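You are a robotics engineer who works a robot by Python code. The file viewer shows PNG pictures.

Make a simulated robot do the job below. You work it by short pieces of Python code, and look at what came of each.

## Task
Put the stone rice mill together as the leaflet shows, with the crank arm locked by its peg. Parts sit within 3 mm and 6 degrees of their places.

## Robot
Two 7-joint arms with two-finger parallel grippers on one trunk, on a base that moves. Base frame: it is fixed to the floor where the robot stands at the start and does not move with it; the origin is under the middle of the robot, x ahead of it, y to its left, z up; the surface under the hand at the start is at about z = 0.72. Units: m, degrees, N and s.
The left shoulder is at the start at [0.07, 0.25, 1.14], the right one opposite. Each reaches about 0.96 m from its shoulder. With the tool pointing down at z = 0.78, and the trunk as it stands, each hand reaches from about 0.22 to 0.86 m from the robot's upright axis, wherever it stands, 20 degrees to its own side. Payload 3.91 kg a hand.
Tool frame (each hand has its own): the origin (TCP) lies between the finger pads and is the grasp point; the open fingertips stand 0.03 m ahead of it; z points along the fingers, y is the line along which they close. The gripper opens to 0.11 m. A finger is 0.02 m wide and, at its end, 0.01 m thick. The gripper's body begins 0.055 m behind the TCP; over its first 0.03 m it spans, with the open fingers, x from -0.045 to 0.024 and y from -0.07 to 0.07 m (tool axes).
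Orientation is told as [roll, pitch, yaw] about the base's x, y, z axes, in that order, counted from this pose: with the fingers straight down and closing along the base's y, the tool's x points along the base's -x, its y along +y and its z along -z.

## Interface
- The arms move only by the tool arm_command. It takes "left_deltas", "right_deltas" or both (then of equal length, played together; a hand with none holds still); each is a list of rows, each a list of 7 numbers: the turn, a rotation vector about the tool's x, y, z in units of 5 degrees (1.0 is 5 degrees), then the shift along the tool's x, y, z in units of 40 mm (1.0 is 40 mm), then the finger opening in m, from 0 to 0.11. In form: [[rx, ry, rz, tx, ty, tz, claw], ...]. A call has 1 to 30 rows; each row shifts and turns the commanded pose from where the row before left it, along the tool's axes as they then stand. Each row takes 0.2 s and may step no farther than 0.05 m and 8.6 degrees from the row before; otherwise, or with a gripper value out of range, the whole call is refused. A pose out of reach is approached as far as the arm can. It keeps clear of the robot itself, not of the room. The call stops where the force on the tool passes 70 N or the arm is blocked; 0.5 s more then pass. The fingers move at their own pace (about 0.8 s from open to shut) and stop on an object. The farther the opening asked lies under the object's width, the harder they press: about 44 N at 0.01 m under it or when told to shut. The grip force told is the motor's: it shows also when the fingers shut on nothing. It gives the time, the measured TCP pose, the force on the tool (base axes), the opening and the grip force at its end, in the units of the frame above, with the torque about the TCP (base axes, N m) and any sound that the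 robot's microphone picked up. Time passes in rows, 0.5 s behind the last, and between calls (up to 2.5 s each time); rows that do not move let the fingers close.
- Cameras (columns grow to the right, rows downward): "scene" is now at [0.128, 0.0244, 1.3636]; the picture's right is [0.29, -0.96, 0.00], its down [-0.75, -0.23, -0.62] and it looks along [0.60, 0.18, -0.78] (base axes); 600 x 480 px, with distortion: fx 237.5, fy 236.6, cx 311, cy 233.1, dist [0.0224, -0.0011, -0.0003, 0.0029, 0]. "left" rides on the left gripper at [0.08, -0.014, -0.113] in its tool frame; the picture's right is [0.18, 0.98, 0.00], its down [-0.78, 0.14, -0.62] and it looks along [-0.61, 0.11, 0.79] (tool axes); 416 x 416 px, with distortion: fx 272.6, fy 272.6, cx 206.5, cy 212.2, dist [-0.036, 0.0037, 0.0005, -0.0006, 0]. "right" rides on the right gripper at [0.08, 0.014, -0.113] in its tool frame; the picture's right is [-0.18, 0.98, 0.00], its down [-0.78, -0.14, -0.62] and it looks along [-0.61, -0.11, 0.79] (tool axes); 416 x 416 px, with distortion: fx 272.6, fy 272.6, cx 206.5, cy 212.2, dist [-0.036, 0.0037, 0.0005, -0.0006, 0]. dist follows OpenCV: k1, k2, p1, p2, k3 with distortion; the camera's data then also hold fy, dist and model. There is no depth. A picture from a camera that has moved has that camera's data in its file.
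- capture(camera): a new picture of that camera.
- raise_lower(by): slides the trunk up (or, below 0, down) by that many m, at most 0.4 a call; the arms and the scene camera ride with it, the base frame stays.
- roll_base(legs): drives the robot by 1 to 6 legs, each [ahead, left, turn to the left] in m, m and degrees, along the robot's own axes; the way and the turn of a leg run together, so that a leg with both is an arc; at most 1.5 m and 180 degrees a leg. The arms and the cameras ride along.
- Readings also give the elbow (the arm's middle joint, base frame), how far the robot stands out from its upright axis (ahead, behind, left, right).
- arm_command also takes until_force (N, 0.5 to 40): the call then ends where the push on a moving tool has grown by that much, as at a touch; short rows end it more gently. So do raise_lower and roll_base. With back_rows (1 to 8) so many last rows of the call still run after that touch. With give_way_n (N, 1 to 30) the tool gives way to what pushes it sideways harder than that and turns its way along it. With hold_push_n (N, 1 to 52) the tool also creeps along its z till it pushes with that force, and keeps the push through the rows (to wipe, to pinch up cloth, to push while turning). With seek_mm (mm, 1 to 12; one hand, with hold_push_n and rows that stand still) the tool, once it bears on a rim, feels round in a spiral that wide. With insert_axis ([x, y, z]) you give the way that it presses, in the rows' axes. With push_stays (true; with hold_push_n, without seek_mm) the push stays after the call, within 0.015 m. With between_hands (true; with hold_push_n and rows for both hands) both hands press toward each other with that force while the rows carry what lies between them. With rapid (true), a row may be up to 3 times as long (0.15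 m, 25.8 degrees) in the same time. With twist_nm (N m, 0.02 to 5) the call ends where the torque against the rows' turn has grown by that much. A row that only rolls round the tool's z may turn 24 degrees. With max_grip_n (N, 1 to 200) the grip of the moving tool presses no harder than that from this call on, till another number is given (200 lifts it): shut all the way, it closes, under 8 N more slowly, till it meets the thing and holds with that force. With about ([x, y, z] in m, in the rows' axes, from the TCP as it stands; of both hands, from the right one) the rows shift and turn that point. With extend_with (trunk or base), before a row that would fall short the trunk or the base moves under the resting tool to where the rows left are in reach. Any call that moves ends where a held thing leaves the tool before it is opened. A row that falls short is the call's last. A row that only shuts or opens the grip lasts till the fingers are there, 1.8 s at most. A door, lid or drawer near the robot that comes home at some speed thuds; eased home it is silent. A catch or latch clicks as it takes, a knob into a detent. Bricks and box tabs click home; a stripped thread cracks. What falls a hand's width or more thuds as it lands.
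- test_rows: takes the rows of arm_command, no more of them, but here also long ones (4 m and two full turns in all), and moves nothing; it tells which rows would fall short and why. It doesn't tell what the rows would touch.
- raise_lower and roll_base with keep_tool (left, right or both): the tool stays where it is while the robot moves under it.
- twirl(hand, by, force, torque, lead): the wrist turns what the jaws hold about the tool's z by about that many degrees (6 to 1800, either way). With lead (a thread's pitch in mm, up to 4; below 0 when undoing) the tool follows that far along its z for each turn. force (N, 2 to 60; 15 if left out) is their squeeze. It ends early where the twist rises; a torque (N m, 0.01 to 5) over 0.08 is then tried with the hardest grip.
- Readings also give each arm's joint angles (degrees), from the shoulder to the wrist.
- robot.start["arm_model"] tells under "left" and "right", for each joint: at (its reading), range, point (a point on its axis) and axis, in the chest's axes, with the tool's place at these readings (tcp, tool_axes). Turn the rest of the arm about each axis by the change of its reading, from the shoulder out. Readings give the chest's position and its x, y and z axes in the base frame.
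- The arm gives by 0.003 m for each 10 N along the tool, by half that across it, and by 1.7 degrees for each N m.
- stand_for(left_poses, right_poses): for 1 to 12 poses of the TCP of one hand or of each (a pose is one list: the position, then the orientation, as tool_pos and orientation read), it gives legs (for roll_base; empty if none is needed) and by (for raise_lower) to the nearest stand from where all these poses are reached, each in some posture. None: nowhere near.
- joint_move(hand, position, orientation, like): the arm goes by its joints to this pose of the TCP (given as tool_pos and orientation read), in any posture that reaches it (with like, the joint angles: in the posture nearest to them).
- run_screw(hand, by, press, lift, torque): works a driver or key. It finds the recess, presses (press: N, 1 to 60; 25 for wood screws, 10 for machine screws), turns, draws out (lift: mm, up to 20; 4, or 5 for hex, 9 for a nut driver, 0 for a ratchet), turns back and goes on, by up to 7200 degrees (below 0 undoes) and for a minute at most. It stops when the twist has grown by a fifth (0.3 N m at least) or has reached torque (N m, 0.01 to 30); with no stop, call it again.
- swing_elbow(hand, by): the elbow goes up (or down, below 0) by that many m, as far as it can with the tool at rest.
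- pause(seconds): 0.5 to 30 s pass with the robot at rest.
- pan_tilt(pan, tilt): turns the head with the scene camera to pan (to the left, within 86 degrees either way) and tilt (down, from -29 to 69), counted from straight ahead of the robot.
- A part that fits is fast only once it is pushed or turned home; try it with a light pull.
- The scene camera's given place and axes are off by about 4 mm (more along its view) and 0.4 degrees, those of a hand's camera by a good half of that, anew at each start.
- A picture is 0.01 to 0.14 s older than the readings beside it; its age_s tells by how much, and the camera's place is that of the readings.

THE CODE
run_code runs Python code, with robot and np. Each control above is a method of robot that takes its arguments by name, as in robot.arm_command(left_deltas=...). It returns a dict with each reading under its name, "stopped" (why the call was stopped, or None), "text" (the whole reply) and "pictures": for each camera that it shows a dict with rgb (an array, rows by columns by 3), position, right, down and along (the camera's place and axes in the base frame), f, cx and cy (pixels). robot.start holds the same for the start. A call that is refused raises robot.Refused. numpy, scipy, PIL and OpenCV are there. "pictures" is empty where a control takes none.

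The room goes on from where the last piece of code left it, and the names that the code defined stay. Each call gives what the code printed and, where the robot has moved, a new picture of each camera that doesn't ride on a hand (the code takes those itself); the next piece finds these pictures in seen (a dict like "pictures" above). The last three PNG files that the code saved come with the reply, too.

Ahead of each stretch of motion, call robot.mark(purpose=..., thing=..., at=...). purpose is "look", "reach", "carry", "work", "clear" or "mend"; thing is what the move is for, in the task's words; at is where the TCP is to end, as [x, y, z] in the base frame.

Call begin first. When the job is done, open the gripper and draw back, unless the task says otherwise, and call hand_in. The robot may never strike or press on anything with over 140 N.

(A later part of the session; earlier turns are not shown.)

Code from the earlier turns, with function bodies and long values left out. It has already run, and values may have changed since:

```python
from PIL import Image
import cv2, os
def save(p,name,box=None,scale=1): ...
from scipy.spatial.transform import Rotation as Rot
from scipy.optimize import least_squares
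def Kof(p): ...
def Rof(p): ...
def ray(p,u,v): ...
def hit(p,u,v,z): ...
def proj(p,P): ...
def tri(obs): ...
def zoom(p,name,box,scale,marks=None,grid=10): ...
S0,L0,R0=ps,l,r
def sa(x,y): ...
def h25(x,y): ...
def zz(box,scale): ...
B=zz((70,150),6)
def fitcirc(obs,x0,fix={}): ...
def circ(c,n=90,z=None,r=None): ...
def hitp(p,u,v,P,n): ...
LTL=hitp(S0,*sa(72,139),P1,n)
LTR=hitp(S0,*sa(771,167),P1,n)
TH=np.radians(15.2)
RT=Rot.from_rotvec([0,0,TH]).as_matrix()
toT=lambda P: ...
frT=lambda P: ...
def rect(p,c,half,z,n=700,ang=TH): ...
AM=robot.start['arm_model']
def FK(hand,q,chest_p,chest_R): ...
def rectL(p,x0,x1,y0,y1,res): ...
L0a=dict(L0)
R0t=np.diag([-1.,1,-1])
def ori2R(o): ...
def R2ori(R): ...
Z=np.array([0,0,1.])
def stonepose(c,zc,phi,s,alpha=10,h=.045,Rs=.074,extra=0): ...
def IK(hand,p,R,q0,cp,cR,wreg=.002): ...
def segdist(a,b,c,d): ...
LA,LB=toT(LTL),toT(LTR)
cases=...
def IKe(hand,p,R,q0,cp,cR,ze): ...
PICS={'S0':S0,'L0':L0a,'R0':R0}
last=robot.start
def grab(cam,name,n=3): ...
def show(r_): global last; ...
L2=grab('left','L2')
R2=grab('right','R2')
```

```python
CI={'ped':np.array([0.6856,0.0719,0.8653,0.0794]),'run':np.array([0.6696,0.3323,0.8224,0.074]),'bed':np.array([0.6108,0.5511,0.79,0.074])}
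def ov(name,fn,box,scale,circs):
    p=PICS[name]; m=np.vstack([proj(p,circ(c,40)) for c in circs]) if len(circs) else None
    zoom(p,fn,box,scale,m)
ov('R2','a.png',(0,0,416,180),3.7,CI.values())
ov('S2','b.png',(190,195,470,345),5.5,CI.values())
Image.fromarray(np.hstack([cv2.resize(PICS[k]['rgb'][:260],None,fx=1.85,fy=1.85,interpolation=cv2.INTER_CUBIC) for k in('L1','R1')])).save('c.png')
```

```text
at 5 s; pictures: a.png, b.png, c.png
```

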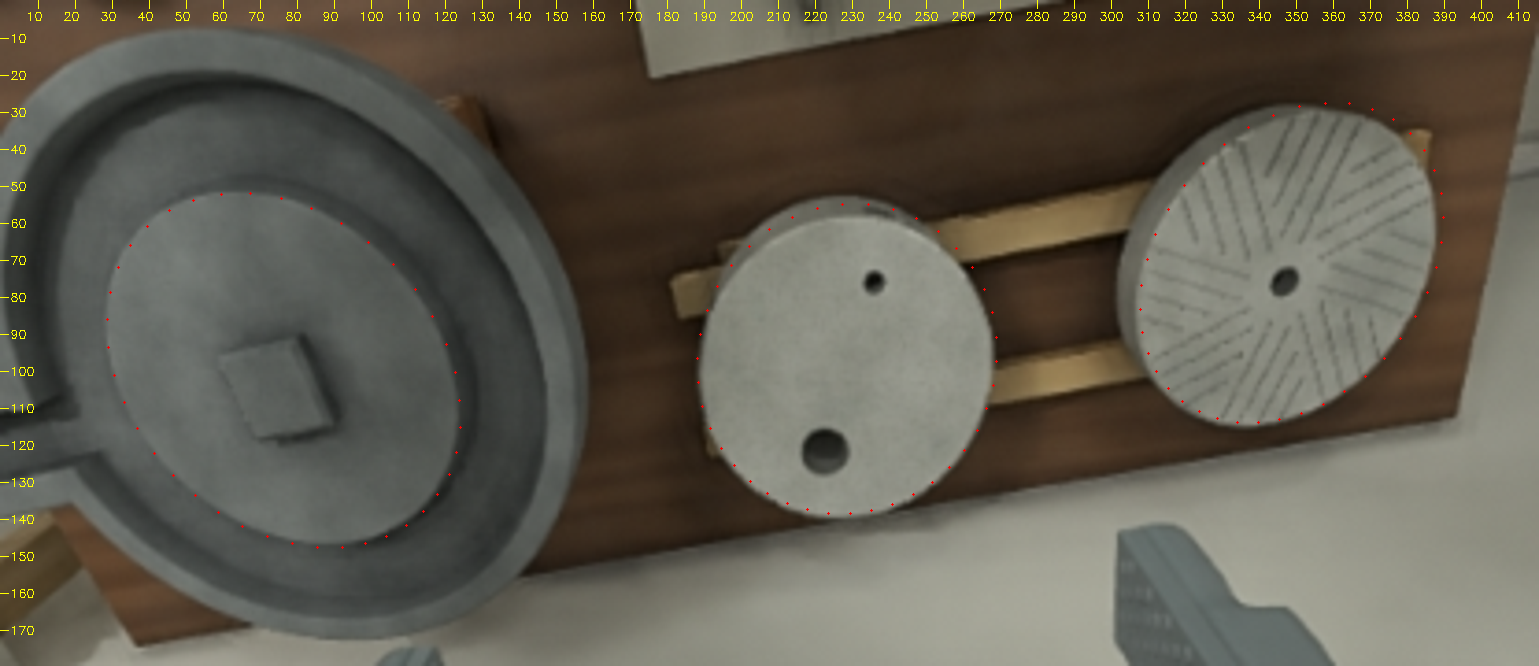

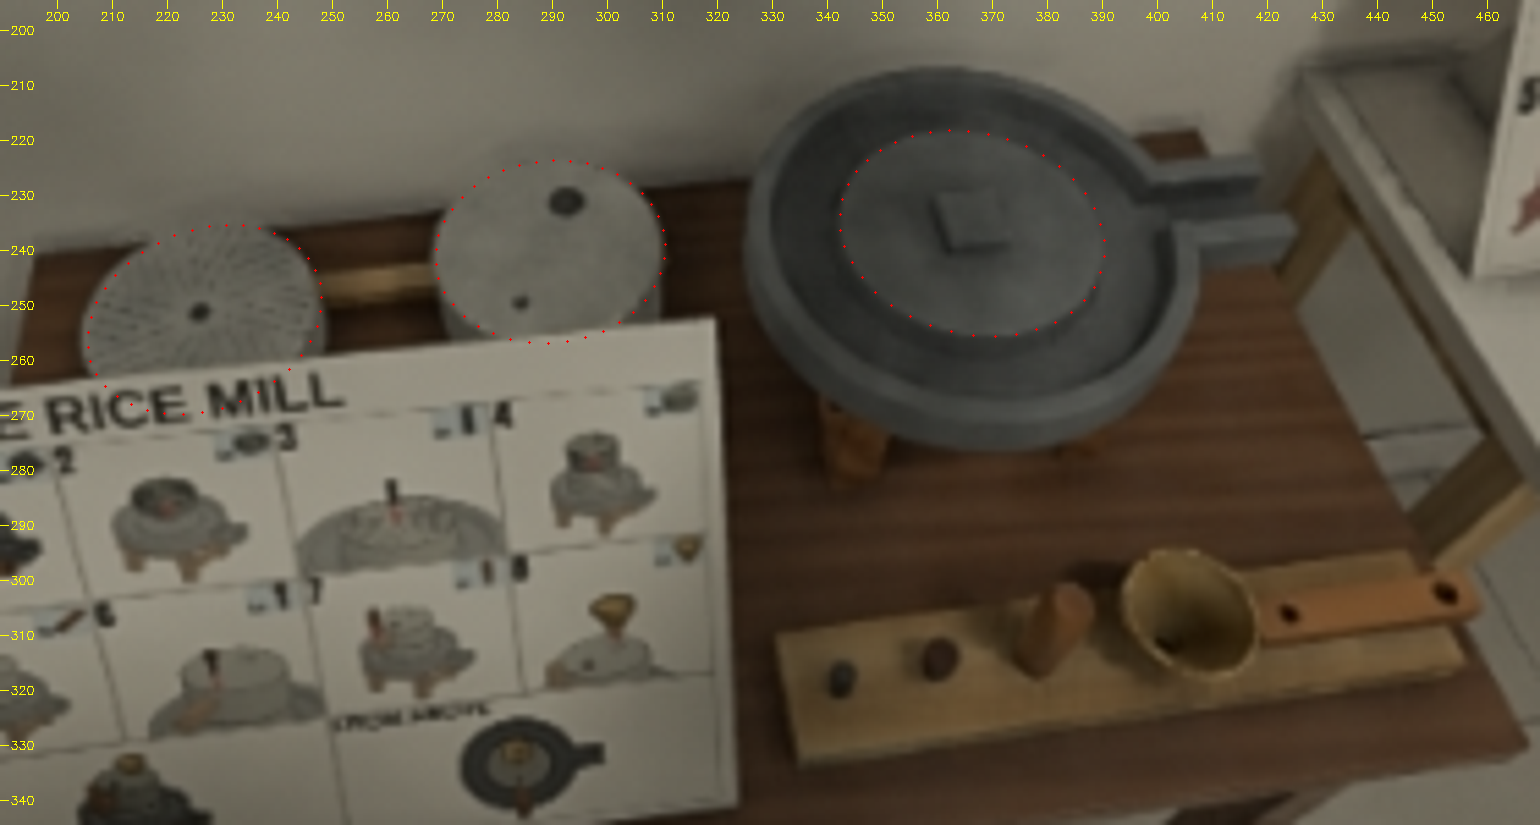

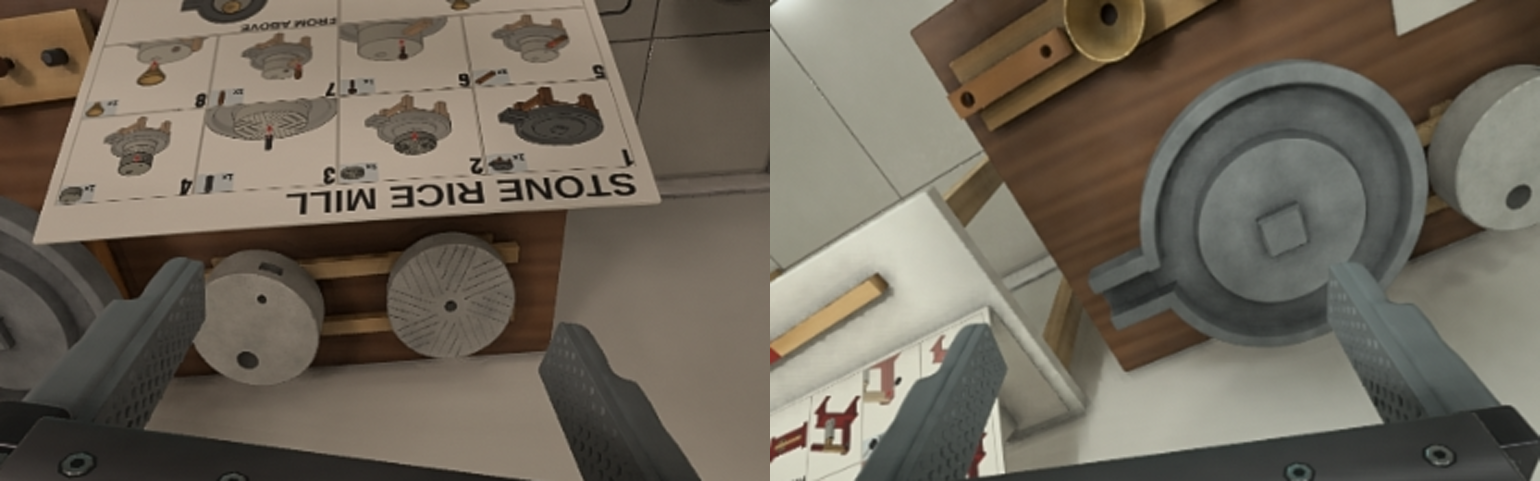

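```python
from scipy.ndimage import map_coordinates, gaussian_filter
CAL={'L':np.zeros(6),'R':np.zeros(6),'S':np.zeros(6)}
PN={}
def corr(p,d):
    q=dict(p);M=Rof(p);q['position']=np.array(p['position'])+M.T@d[3:]
    M2=(M.T@Rot.from_rotvec(d[:3]).as_matrix()).T
    q['right'],q['down'],q['along']=M2;return q
def CP(name): return corr(PICS[name],CAL[name[0]]+PN.get(name,np.zeros(6)))
def fproj(p,P):
    Q=(np.atleast_2d(P)-p['position'])@np.array([p['right'],p['down'],p['along']]).T
    x=Q[:,0]/Q[:,2];y=Q[:,1]/Q[:,2];r2=x*x+y*y;k1,k2,p1,p2,k3=p['dist']
    f=1+k1*r2+k2*r2*r2
    return np.c_[p['f']*(x*f+2*p1*x*y+p2*(r2+2*x*x))+p['cx'],p['fy']*(y*f+p1*(r2+2*y*y)+2*p2*x*y)+p['cy']]
def cpts(c,t): return np.c_[c[0]+c[3]*np.cos(t),c[1]+c[3]*np.sin(t),np.full(len(t),c[2])]
MASK={}
def fingermask(cam):
    m=np.ones((416,416),np.uint8)
    if cam=='L': polys=[[(0,215),(15,214),(60,160),(75,158),(92,137),(113,138),(113,175),(82,232),(330,262),(289,200),(301,172),(318,173),(335,202),(347,205),(390,268),(416,275),(416,416),(0,416)]]
    else: polys=[[(0,300),(28,262),(45,258),(74,205),(88,198),(101,173),(120,172),(131,200),(109,256),(328,227),(299,172),(299,141),(319,138),(337,161),(351,162),(398,217),(416,220),(416,416),(0,416)]]
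    cv2.fillPoly(m,[np.array(polys[0],np.int32)],0);return cv2.erode(m,np.ones((5,5),np.uint8))
FM={'L':fingermask('L'),'R':fingermask('R')}
def edges(name,c,n=60,w=2.5,pol=0,thr=3,usemask=True):
    p=CP(name);g=gaussian_filter(p['rgb'].astype(float).mean(2),.5)
    t=np.linspace(0,2*np.pi,n,endpoint=False);uv=fproj(p,cpts(c,t));c2=np.array(c);c2[3]*=1.01
    tg=fproj(p,cpts(c,t+.01))-uv;nr=np.c_[tg[:,1],-tg[:,0]];nr/=np.linalg.norm(nr,axis=1)[:,None]
    nr*=np.sign(((fproj(p,cpts(c2,t))-uv)*nr).sum(1))[:,None]
    s=np.arange(-w,w+.01,.1);out=[]
    H,W=g.shape
    for i in range(n):
        u,v=uv[i]
        if not(3<u<W-4 and 3<v<H-4):continue
        if usemask and name[0] in FM and not FM[name[0]][int(v),int(u)]:continue
        pr=lambda o:map_coordinates(g,[v+(s+o)*nr[i,1],u+(s+o)*nr[i,0]],order=3,mode='nearest',prefilter=False)
        d=pr(.5)-pr(-.5);d=np.abs(d) if pol==0 else d*pol
        k=d.argmax()
        if 0<k<len(s)-1 and d[k]>thr: out.append((t[i],*(uv[i]+s[k]*nr[i]),*nr[i]))
    return np.array(out).reshape(-1,5)
CI['run']=np.array([.672,.3325,.82,.073]);CI['bed']=np.array([.612,.551,.79,.073])
Q=zz((0,0),3.7);W2=zz((190,195),5.5)
PT={'feed':[('R2',*Q(825,451)),('S2',*W2(566,202)),('L0',*B(291,503))],'pegh':[('R2',*Q(874,282)),('S2',*W2(520,303)),('L0',*B(338,285))],'bedh':[('R2',*Q(1284,282)),('S2',*W2(200,312)),('L0',*B(1085,296))]}
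for k,rr in (('feed',.012),('pegh',.005),('bedh',.0068)):
    X,e=tri([(PICS[a],u,v) for a,u,v in PT[k]]);print(k,X,e);CI[k]=np.r_[X,rr]
CI['ah1']=np.array([0.5122,-0.1275,0.7526,.005]);CI['ah2']=np.array([0.5371,-0.2192,0.7531,.007])
CI['run'][2]=CI['feed'][2];CI['bed'][:3]=CI['bedh'][:3]
VIS={'ped':['R0','R1','R2','S0','S1','S2'],'run':['L0','L1','R1','R2','S2'],'bed':['L0','L1','L2','R2','S2'],
 'feed':['L1','R1','R2','S0','S1','S2'],'pegh':['L0','L1','R2','S2'],'bedh':['L0','L1','R2','S2'],'ah1':['R0','R1','S0','S1','S2'],'ah2':['R0','R1','S0','S1','S2']}
POL={'ped':-1,'run':-1,'bed':-1}
def bundle(VIS,w=2.,ties=None,fitcal=True,verbose=True):
    E={(k,nm):edges(nm,CI[k],n=60 if CI[k][3]>.03 else 16,w=w,pol=POL.get(k,1)) for k in VIS for nm in VIS[k]}
    E={k:v for k,v in E.items() if len(v)>3}
    ks=list(VIS);nms=sorted({nm for _,nm in E})
    x0=np.r_[np.concatenate([CI[k] for k in ks]),CAL['L'],CAL['R'],CAL['S'],np.concatenate([PN.get(nm,np.zeros(6)) for nm in nms])]
    sg={'L':np.r_[[np.radians(.17)]*3,[.0015]*3],'R':np.r_[[np.radians(.17)]*3,[.0015]*3],'S':np.r_[[np.radians(.3)]*3,.003,.003,.005]}
    sn=np.r_[[np.radians(.05)]*3,[.0005]*3]
    def un(x):
        ci={k:x[4*i:4*i+4] for i,k in enumerate(ks)};o=4*len(ks)
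        cal={c:x[o+6*i:o+6*i+6] for i,c in enumerate('LRS')};o+=18
        return ci,cal,{nm:x[o+6*i:o+6*i+6] for i,nm in enumerate(nms)}
    def res(x,parts=False):
        ci,cal,pn=un(x);P={nm:corr(PICS[nm],cal[nm[0]]+pn[nm]) for nm in nms};out={}
        for (k,nm),e in E.items():
            r_=((fproj(P[nm],cpts(ci[k],e[:,0]))-e[:,1:3])*e[:,3:5]).sum(1)
            out[k,nm]=r_
        if parts:return out
        rr=np.concatenate(list(out.values()))/.35
        rr=np.sign(rr)*np.sqrt(np.log1p(rr**2))*.6
        pri=[cal[c]/sg[c] for c in 'LRS']+[pn[nm]/sn for nm in nms]
        if ties: pri.append(np.array(ties(ci))/.0002)
        return np.r_[rr,np.concatenate(pri)]
    s=least_squares(res,x0,x_scale=.001,max_nfev=25)
    ci,cal,pn=un(s.x);CI.update({k:v.copy() for k,v in ci.items()});CAL.update(cal);PN.update(pn)
    if verbose:
        cov=np.linalg.inv(s.jac.T@s.jac);sd=np.sqrt(np.diag(cov))
        for i,k in enumerate(ks):print(k,CI[k],'T',toT(CI[k][:3]),'sd',(sd[4*i:4*i+4]*1000).round(1))
        for c in 'LRS':print(c,np.degrees(CAL[c][:3]).round(2),(CAL[c][3:]*1000).round(1))
        print({f'{k}-{nm}':(len(v),round(float(np.median(np.abs(v))),2)) for (k,nm),v in res(s.x,True).items()})
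ties=lambda c:[c['feed'][2]-c['run'][2],c['pegh'][2]-c['run'][2],*(c['bedh'][:3]-c['bed'][:3]),c['ah1'][2]-c['ah2'][2]]
bundle(VIS,3,ties,verbose=False);bundle(VIS,2,ties,verbose=False);bundle(VIS,1.5,ties)
def ov(name,fn,box,scale,circs,pts=None):
    p=CP(name); m=[proj(p,circ(c,40 if c[3]>.03 else 10)) for c in circs]
    if pts is not None: m.append(proj(p,pts))
    zoom(p,fn,box,scale,np.vstack(m) if m else None)
ov('R2','a.png',(170,10,416,130),6.2,CI.values())
ov('L1','b.png',(90,110,300,220),7.2,CI.values())
ov('L2','c.png',(0,90,170,200),8.5,CI.values())
```

```text
feed [0.7089 0.327  0.822 ] [0.0015, 0.0021, 0.0014]
pegh [0.6264 0.3411 0.82  ] [0.002, 0.0029, 0.0019]
bedh [0.614  0.5534 0.787 ] [0.002, 0.0033, 0.0013]
ped [0.6844 0.0702 0.8665 0.0789] T [ 0.6789 -0.1117  0.8665] sd [1.5 1.3 1.4 0.2]
run [0.6765 0.3328 0.8114 0.0748] T [0.7401 0.1438 0.8114] sd [1.5 1.3 1.6 0.2]
bed [0.6149 0.5548 0.7809 0.0751] T [0.7388 0.3742 0.7809] sd [1.6 1.4 1.8 0.2]
feed [0.7153 0.3272 0.8115 0.0124] T [0.7761 0.1282 0.8115] sd [1.6 1.3 1.6 0.2]
pegh [0.6304 0.3407 0.8115 0.0049] T [0.6977 0.1635 0.8115] sd [1.5 1.3 1.6 0.2]
bedh [0.6151 0.555  0.7811 0.0069] T [0.739  0.3743 0.7811] sd [1.6 1.4 1.8 0.2]
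ah1 [ 0.511  -0.1287  0.7567  0.0051] T [ 0.4594 -0.2581  0.7567] sd [1.5 1.4 2.1 0.1]
ah2 [ 0.5362 -0.2198  0.7567  0.0069] T [ 0.4598 -0.3527  0.7567] sd [1.5 1.6 2.1 0.2]
L [ 0.08  0.11 -0.2 ] [ 0.8 -0.8  2.8]
R [-0.1   0.16  0.05] [-1.6  0.3 -3. ]
S [-0.16  0.08 -0.19] [ 2.4 -1.3  1.9]
{'ped-R0': (50, 0.09), 'ped-R1': (54, 0.09), 'ped-R2': (60, 0.1), 'ped-S0': (60, 0.09), 'ped-S1': (60, 0.1), 'ped-S2': (60, 0.1), 'run-L0': (21, 0.12), 'run-L1': (45, 0.11), 'run-R1': (30, 0.26), 'run-R2': (60, 0.1), 'run-S2': (38, 0.11), 'bed-L0': (32, 0.15), 'bed-L1': (57, 0.1), 'bed-L2': (39, 0.12), 'bed-R2': (59, 0.11), 'bed-S2': (38, 0.18), 'feed-L1': (16, 0.15), 'feed-R1': (16, 0.09), 'feed-R2': (16, 0.1), 'feed-S0': (16, 0.1), 'feed-S1': (16, 0.2), 'feed-S2': (16, 0.11), 'pegh-L0': (16, 0.18), 'pegh-L1': (16, 0.1), 'pegh-R2': (16, 0.1), 'pegh-S2': (16, 0.1), 'bedh-L0': (16, 0.3), 'bedh-L1': (16, 0.21), 'bedh-R2': (16, 0.19), 'bedh-S2': (16, 0.21), 'ah1-R0': (16, 0.12), 'ah1-R1': (16, 0.09), 'ah1-S0': (16, 0.01), 'ah1-S1': (16, 0.09), 'ah1-S2': (16, 0.08), 'ah2-R0': (16, 0.14), 'ah2-R1': (16, 0.09), 'ah2-S0': (16, 0.1), 'ah2-S1': (16, 0.1), 'ah2-S2': (16, 0.2)}
at 5 s; pictures: a.png, b.png, c.png
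```

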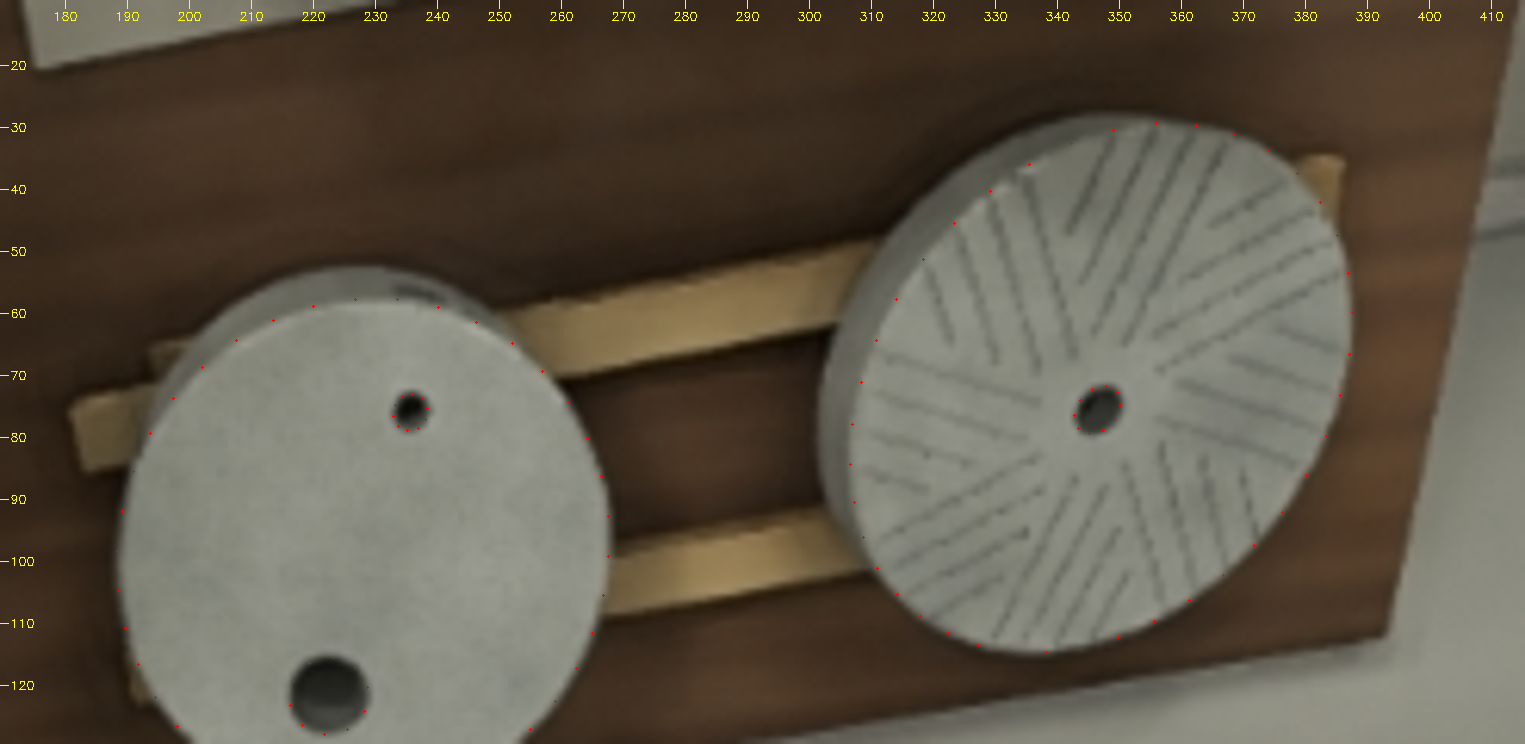

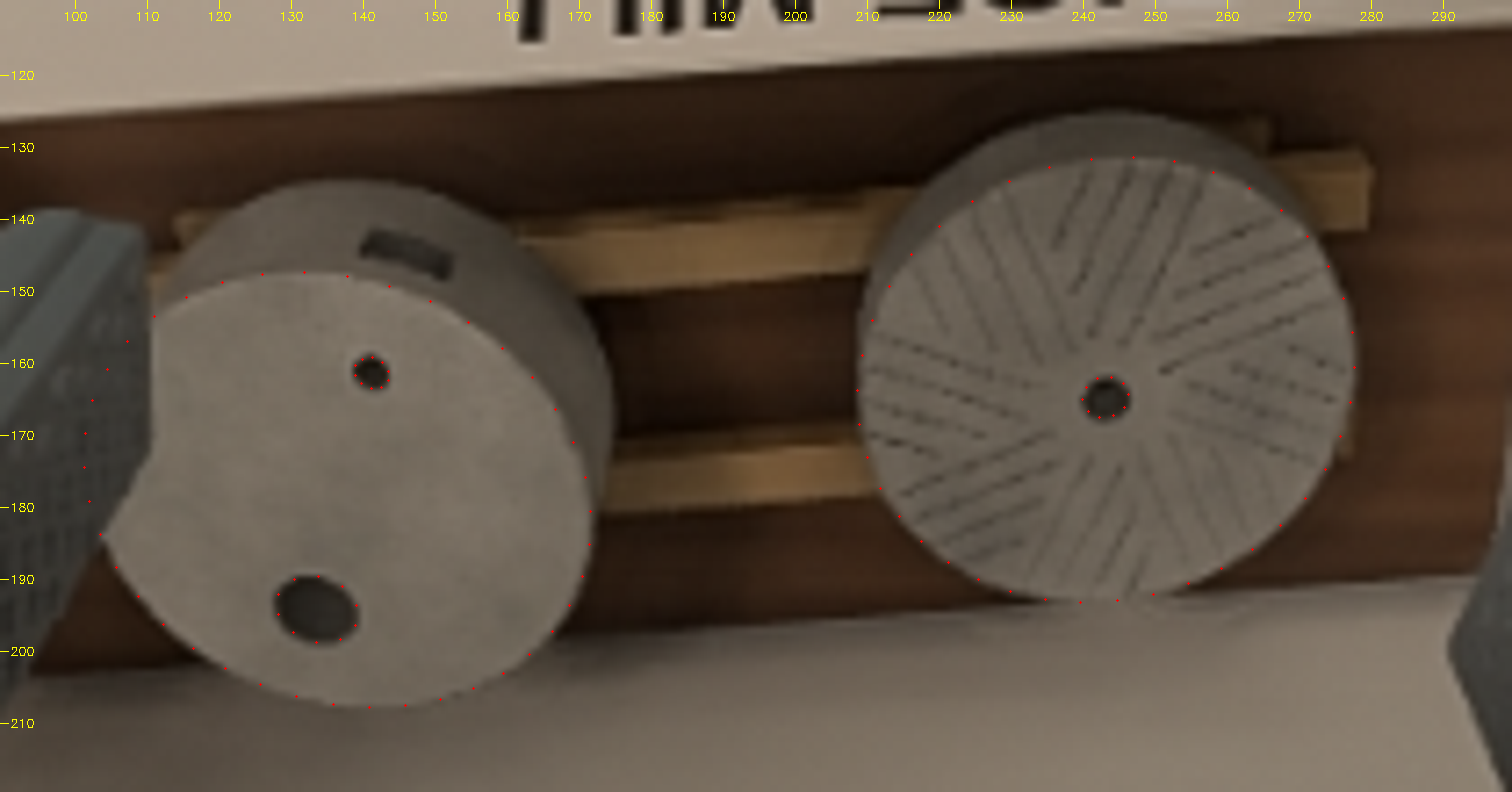

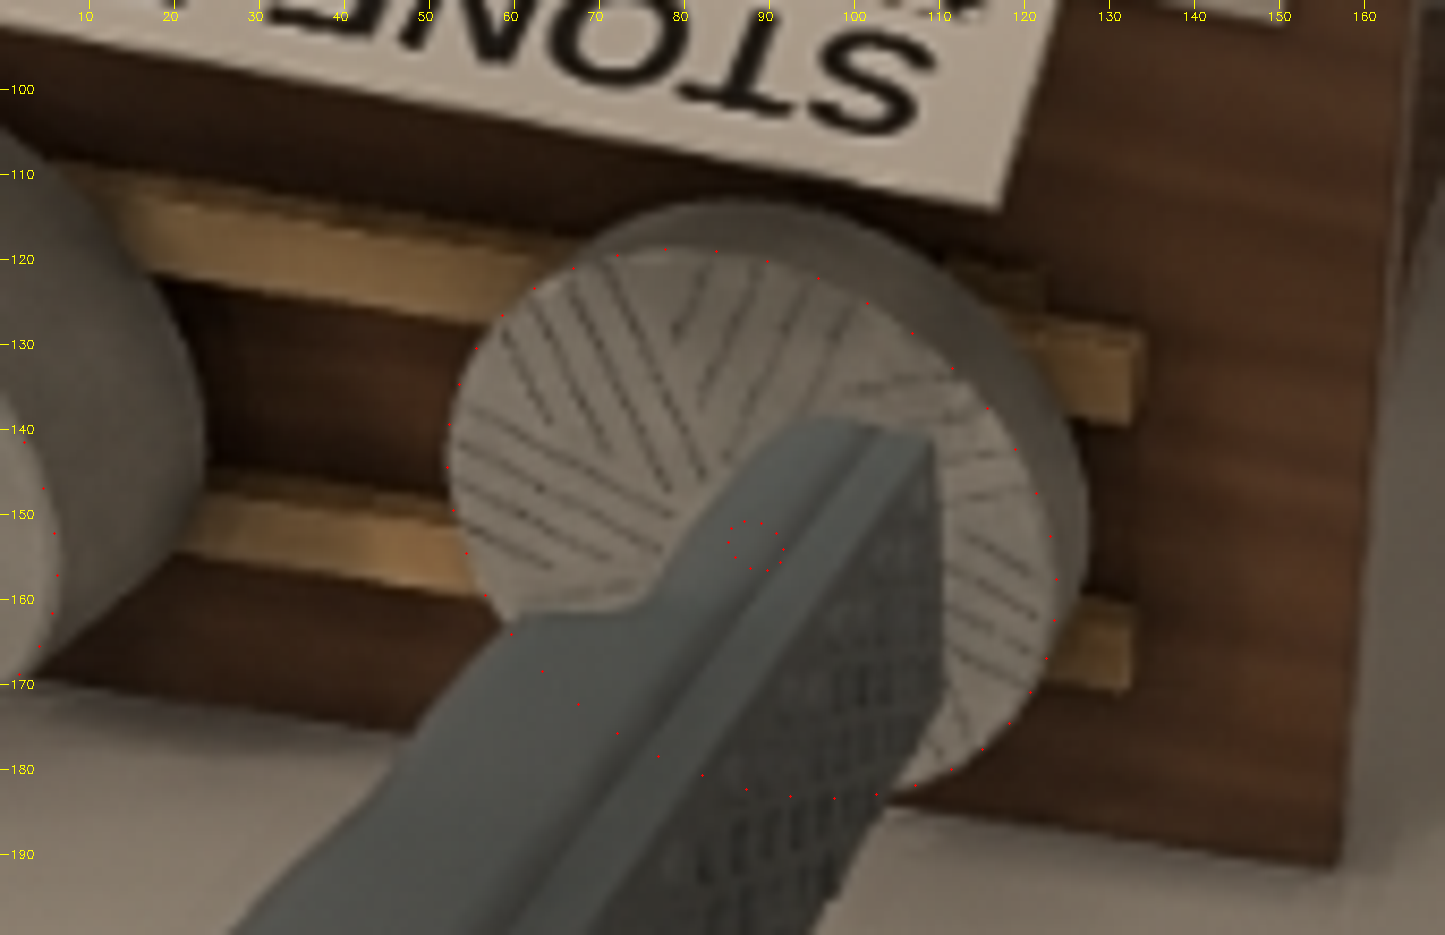

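```python
print({k:(np.degrees(v[:3]).round(2),(v[3:]*1000).round(1)) for k,v in PN.items()})
b1=zz((90,110),7.2);c2=zz((0,90),8.5);a2=zz((170,10),6.2)
def zbottom(name,pts,c):
    p=CP(name);out=[]
    for u,v in pts:
        f=lambda z:[np.hypot(*(hit(p,u,v,z[0])[:2]-c[:2]))-c[3]]
        out.append(least_squares(f,[c[2]-.03]).x[0])
    return np.round(out,4)
print('bed bottom',zbottom('L1',[b1(1110,113),b1(1000,135)],CI['bed']),zbottom('L2',[c2(760,198),c2(950,262),c2(1060,400)],CI['bed']),zbottom('R2',[a2(818,420),a2(880,245)],CI['bed']))
print('run bottom',zbottom('L1',[b1(350,179),b1(500,225),b1(600,340)],CI['run']),zbottom('L2',[c2(205,430),c2(150,290)],CI['run']))
print('socket top/bot',zbottom('L1',[b1(360,252),b1(445,282),b1(372,229),b1(455,259)],CI['run']))
X,e=tri([(CP('L1'),*b1(1365,152)),(CP('L2'),*c2(1140,340)),(CP('R2'),*a2(1345,157))]);print('rail',toT(X),e)
X,e=tri([(CP('L2'),*c2(1340,868)),(CP('R2'),*a2(1388,635))]);print('table corner',toT(X),e)
for q in [(1140,340),(1133,424),(1132,610),(1130,690)]:print(toT(hit(CP('L2'),*c2(*q),.746)))
im=np.hstack([rect(CP('R2'),CI['bed'],.08,CI['bed'][2],760),rect(CP('L1'),CI['bed'],.08,CI['bed'][2],760)])
Image.fromarray(im).save('a.png')
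def grooveang(p,c,ang=TH):
    g=rect(p,c,.08,c[2],320,ang).astype(float).mean(2);g=g-gaussian_filter(g,4)
    gy,gx=np.gradient(gaussian_filter(g,1));Y,X=np.mgrid[:320,:320]-159.5;r_=np.hypot(X,Y)*.0005
    m=(r_>.02)&(r_<.068);a=np.arctan2(-gy,gx);w=gx**2+gy**2
    return np.degrees(np.angle((w*np.exp(8j*a))[m].sum()))/8
print('groove',grooveang(CP('R2'),CI['bed']),grooveang(CP('L1'),CI['bed']))
v=toT(CI['feed'][:3]-CI['pegh'][:3]);print('runner yaw',np.degrees(np.arctan2(v[1],v[0])))
Image.fromarray(np.hstack([rect(CP(k),CI['ped'],.04,CI['ped'][2]+.01,500) for k in('R1','R2','S0')])).save('b.png')
Image.fromarray(np.hstack([rect(CP(k),CI['ped'],.04,CI['ped'][2],500) for k in('R1','R2','S0')])).save('c.png')
```

```text
{'L0': (array([-0.01,  0.03, -0.  ]), array([0.3, 0.1, 0.1])), 'L1': (array([ 0.04, -0.03, -0.01]), array([-0.3, -0.4,  0.1])), 'L2': (array([-0.02,  0.01, -0.01]), array([0.1, 0.2, 0.1])), 'R0': (array([ 0.03, -0.02,  0.01]), array([-0.3, -0.3, -0.4])), 'R1': (array([-0.03,  0.05,  0.01]), array([ 0.4,  0.2, -0. ])), 'R2': (array([-0.01, -0.01, -0.02]), array([-0.3,  0.1,  0.1])), 'S0': (array([-0., -0., -0.]), array([-0. , -0. ,  0.1])), 'S1': (array([-0.01,  0.01,  0.  ]), array([ 0.1,  0. , -0. ])), 'S2': (array([ 0.01, -0.01, -0.  ]), array([-0. , -0. , -0.1]))}
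bed bottom [0.7466 0.7447] [0.7435 0.7383 0.7423] [0.7449 0.7427]
run bottom [0.7452 0.7448 0.741 ] [0.7436 0.7462]
socket top/bot [0.7956 0.7968 0.7794 0.7808]
rail [0.6872 0.4598 0.737 ] [0.0021, 0.0004, 0.0022]
table corner [0.8549 0.5206 0.716 ] [0.0002, 0.0002]
[0.683  0.4618 0.746 ]
[0.706  0.4606 0.746 ]
[0.7602 0.4614 0.746 ]
[0.7853 0.4613 0.746 ]
groove 13.5747344528172 2.62701445730242
runner yaw -24.24402232009326
at 5 s; pictures: a.png, b.png, c.png
```

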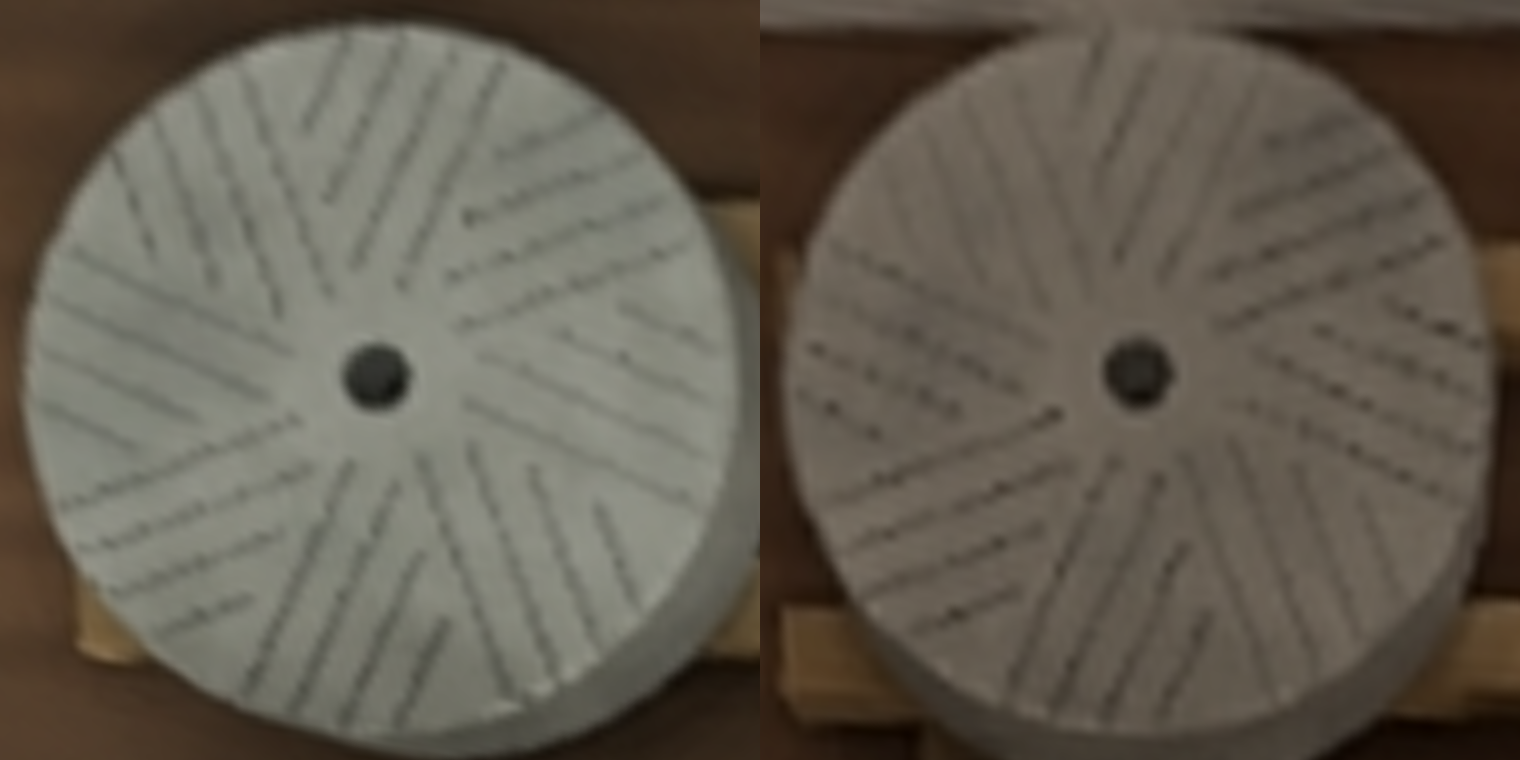

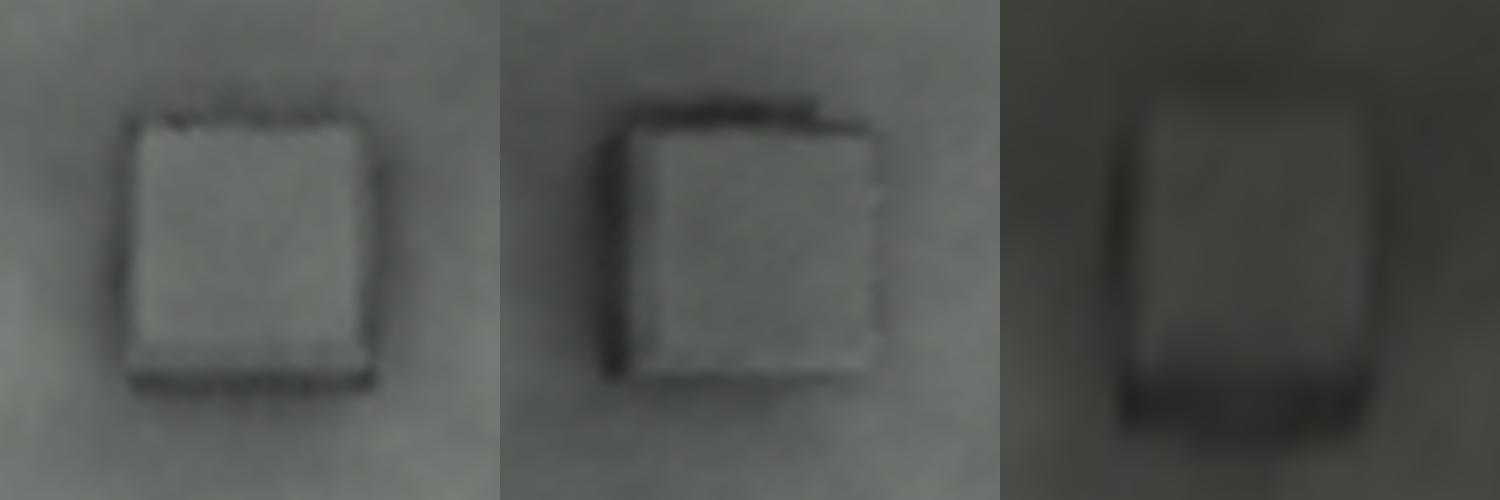

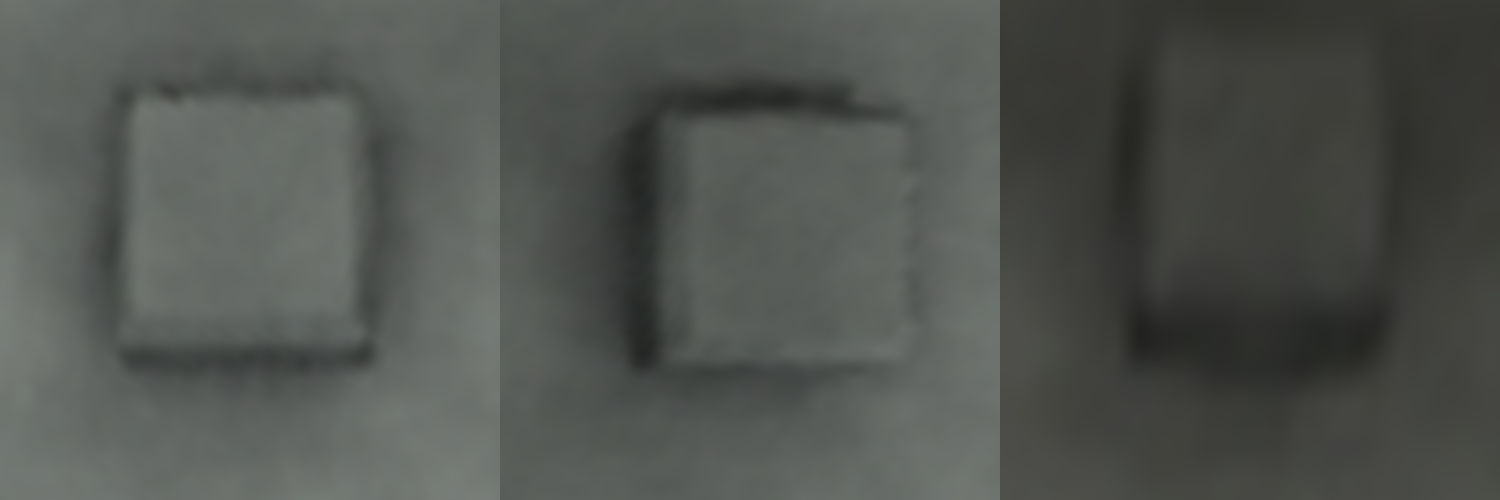

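```python
def chestT(r_=None):
    r_=r_ or last
    return toT(r_['chest position']),RT.T@np.array(r_['chest axes']).T
def hullpts(p,R,hand):
    sy=-1 if hand=='left' else 1
    loc=np.array([[x,y,z] for x in(-.01,.01) for y in(-.065,.065) for z in(.03,)]+[[x,y,z] for x in(-.045,.024) for y in(-.075,.075) for z in(-.055,-.085)]+[[.08+a,sy*.014+b,-.113+c] for a in(-.025,.025) for b in(-.025,.025) for c in(-.03,.02)])
    return p+loc@R.T
def simpath(hand,q0,q1,n=11):
    cp,cR=chestT()
    for t in np.linspace(0,1,n):
        q=np.array(q0)*(1-t)+np.array(q1)*t;p,R,pts=FK(hand,q,cp,cR);H=hullpts(p,R,hand)
        print(round(t,1),'tcp',p.round(2),'z',R[:,2].round(2),'dmax',H[:,0].max().round(3),'zmin',H[:,2].min().round(3),'wrist',pts[5].round(2),'elb',pts[3].round(2))
BED=toT(CI['bed'][:3]);RUN=toT(CI['run'][:3]);PED=toT(CI['ped'][:3])
cp,cR=chestT()
PH0=-8
TG={}
for hand,s_ in (('left',1),('right',-1)):
    p,R=stonepose(BED,.761,PH0,s_,Rs=.075,extra=.01)
    qg,e=IKe(hand,p,R,np.array([60,35,-60,70,90,-70,-55.]),cp,cR,1.21);_,_,pts=FK(hand,qg,cp,cR)
    print(hand,'grasp',qg.round(0),e,pts[3],segdist(pts[4],pts[5],LA,LB))
    ph=p+np.array([-.04,s_*.01,.27]) 
    q,e=IKe(hand,ph,R,qg,cp,cR,1.36);print('hover',q.round(0),e);TG[hand]=(ph,R,q)
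    simpath(hand,last[hand+'_joint angles'],q)
```

```text
left grasp [  78.   36. -120.   65.  109.  -50.  -76.] 0.00021705837470589807 [0.4861 0.6195 1.1959] 0.12892649004647186
hover [ 111.   49. -125.   92.  113.  -67.  -65.] 1.3683563184328756e-06
0.0 tcp [0.52 0.59 1.21] z [-0.  0. -1.] dmax 0.561 zmin 1.176 wrist [0.52 0.59 1.4 ] elb [0.25 0.79 1.24]
0.1 tcp [0.54 0.56 1.19] z [-0.03 -0.08 -1.  ] dmax 0.602 zmin 1.15 wrist [0.54 0.58 1.37] elb [0.27 0.78 1.23]
0.2 tcp [0.56 0.54 1.17] z [-0.05 -0.15 -0.99] dmax 0.638 zmin 1.127 wrist [0.57 0.57 1.35] elb [0.29 0.78 1.23]
0.3 tcp [0.58 0.51 1.15] z [-0.08 -0.21 -0.98] dmax 0.668 zmin 1.105 wrist [0.6  0.55 1.33] elb [0.31 0.77 1.24]
0.4 tcp [0.6  0.49 1.13] z [-0.1  -0.24 -0.96] dmax 0.694 zmin 1.087 wrist [0.62 0.54 1.32] elb [0.33 0.76 1.25]
0.5 tcp [0.62 0.47 1.12] z [-0.12 -0.27 -0.96] dmax 0.716 zmin 1.07 wrist [0.64 0.52 1.3 ] elb [0.35 0.75 1.26]
0.6 tcp [0.64 0.45 1.1 ] z [-0.12 -0.27 -0.95] dmax 0.733 zmin 1.055 wrist [0.66 0.51 1.28] elb [0.37 0.74 1.27]
0.7 tcp [0.65 0.45 1.09] z [-0.12 -0.27 -0.96] dmax 0.748 zmin 1.043 wrist [0.68 0.5  1.27] elb [0.39 0.73 1.29]
0.8 tcp [0.67 0.44 1.07] z [-0.1  -0.25 -0.96] dmax 0.76 zmin 1.033 wrist [0.69 0.49 1.26] elb [0.4  0.72 1.31]
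0.9 tcp [0.69 0.45 1.06] z [-0.07 -0.22 -0.97] dmax 0.771 zmin 1.028 wrist [0.7  0.49 1.25] elb [0.41 0.71 1.33]
1.0 tcp [0.71 0.47 1.06] z [-0.02 -0.17 -0.98] dmax 0.79 zmin 1.028 wrist [0.72 0.5  1.25] elb [0.42 0.69 1.36]
right grasp [  77.  -13. -128.   44.  113.  -48.  -29.] 0.00011085419642229185 [0.5324 0.0078 1.1732] 0.11962995070470024
hover [ 104.   -0. -114.   77.  112.  -61.  -12.] 2.231044292659267e-06
0.0 tcp [0.66 0.11 1.23] z [ 0. -0. -1.] dmax 0.708 zmin 1.199 wrist [0.66 0.11 1.42] elb [ 0.55 -0.21  1.28]
0.1 tcp [0.62 0.19 1.23] z [-0.26  0.29 -0.92] dmax 0.689 zmin 1.179 wrist [0.66 0.14 1.4 ] elb [ 0.55 -0.19  1.29]
0.2 tcp [0.57 0.26 1.25] z [-0.48  0.54 -0.69] dmax 0.68 zmin 1.202 wrist [0.67 0.16 1.38] elb [ 0.55 -0.18  1.29]
0.3 tcp [0.56 0.32 1.29] z [-0.56  0.74 -0.38] dmax 0.68 zmin 1.257 wrist [0.67 0.18 1.37] elb [ 0.55 -0.17  1.3 ]
0.4 tcp [0.58 0.36 1.33] z [-0.45  0.89 -0.09] dmax 0.688 zmin 1.281 wrist [0.67 0.2  1.35] elb [ 0.55 -0.16  1.31]
0.5 tcp [0.63 0.4  1.34] z [-0.19  0.98  0.05] dmax 0.75 zmin 1.255 wrist [0.67 0.21 1.33] elb [ 0.56 -0.14  1.32]
0.6 tcp [0.69 0.41 1.31] z [0.13 0.99 0.  ] dmax 0.792 zmin 1.224 wrist [0.67 0.22 1.31] elb [ 0.56 -0.13  1.33]
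0.7 tcp [0.74 0.4  1.25] z [ 0.37  0.9  -0.23] dmax 0.806 zmin 1.18 wrist [0.67 0.23 1.29] elb [ 0.55 -0.12  1.34]
0.8 tcp [0.76 0.37 1.17] z [ 0.45  0.71 -0.55] dmax 0.818 zmin 1.102 wrist [0.67 0.24 1.28] elb [ 0.55 -0.1   1.34]
0.9 tcp [0.74 0.33 1.1 ] z [ 0.32  0.44 -0.84] dmax 0.81 zmin 1.046 wrist [0.68 0.24 1.26] elb [ 0.55 -0.09  1.35]
1.0 tcp [0.69 0.28 1.06] z [ 0.02  0.17 -0.98] dmax 0.766 zmin 1.028 wrist [0.68 0.25 1.25] elb [ 0.55 -0.08  1.36]
at 5 s; pictures: none, as the robot has not moved
```

```python
def brief(r_,hands=('left','right')):
    global last
    last=r_
    print('t',r_['time'],'stopped:',r_['stopped'])
    extra=[ln for ln in r_['text'].split('\n') if not ln.startswith(('time','left_','right_','trunk travel','robot x','stands out','chest','head pan'))]
    if extra: print(extra)
    cp,cR=chestT()
    for h in hands:
        p,R=poseT(h);_,_,pts=FK(h,r_[h+'_joint angles'],cp,cR)
        print(h,'pT',p,'oriT',R2ori(R).round(1),'F_T',toT(r_[h+'_ft_force']).round(1),'M_T',toT(r_[h+'_moment']).round(2),'gap',r_[h+'_finger_gap'],r_[h+'_finger_force'])
        print('   q',r_[h+'_joint angles'],'elb',pts[3].round(3),'leaflet clr',round(segdist(pts[4],pts[5],LA,LB),3),'chest z',round(cp[2],3))
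def poseT(h,r_=None):
    r_=r_ or last
    return toT(r_[h+'_tool_pos']),RT.T@ori2R(r_[h+'_orientation'])
for hand in ('right','left'):
    ph,R,q=TG[hand]
    robot.mark(purpose='reach',thing='bed stone',at=list(frT(ph)))
    brief(robot.joint_move(hand=hand,position=list(frT(ph)),orientation=list(R2ori(RT@R)),like=list(q)))
L3=grab('left','L3');R3=grab('right','R3');S3=grab('scene','S3')
ov('L3','l.png',(0,0,416,416),2.5,CI.values());ov('R3','r.png',(0,0,416,416),2.5,CI.values())
```

```text
t 11.2 stopped: None
left pT [0.5188 0.5914 1.203 ] oriT [-0.2  0.1 -0. ] F_T [ 0.2 -0.1  0. ] M_T [-0.    0.03 -0.01] gap 0.1102 0.1
   q [58.1, 77.9, -33.0, 119.8, 97.4, -115.3, 40.3] elb [0.25  0.79  1.235] leaflet clr 0.418 chest z 1.271
right pT [0.6872 0.2803 1.0596] oriT [  0. -10.  82.] F_T [-0.1 -0.2  0.3] M_T [ 0.01 -0.   -0.01] gap 0.11 0.0
   q [101.4, 1.4, -109.2, 78.1, 107.2, -64.4, -10.0] elb [ 0.554 -0.09   1.344] leaflet clr 0.291 chest z 1.271
t 14.9 stopped: None
left pT [0.7095 0.4685 1.0595] oriT [ -0.1  -9.8 -97.8] F_T [-0.3 -0.6  0.6] M_T [ 0.   -0.03  0.02] gap 0.1102 0.1
   q [108.0, 51.1, -118.9, 93.0, 109.7, -70.2, -63.0] elb [0.418 0.701 1.342] leaflet clr 0.301 chest z 1.269
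right pT [0.6874 0.2804 1.0597] oriT [  0. -10.  82.] F_T [-0.  -0.8  0.1] M_T [0.02 0.04 0.01] gap 0.11 0.0
   q [102.1, 1.2, -110.0, 78.2, 108.2, -63.8, -10.1] elb [ 0.555 -0.089  1.347] leaflet clr 0.291 chest z 1.269
at 15 s; pictures: scene, l.png, r.png
```

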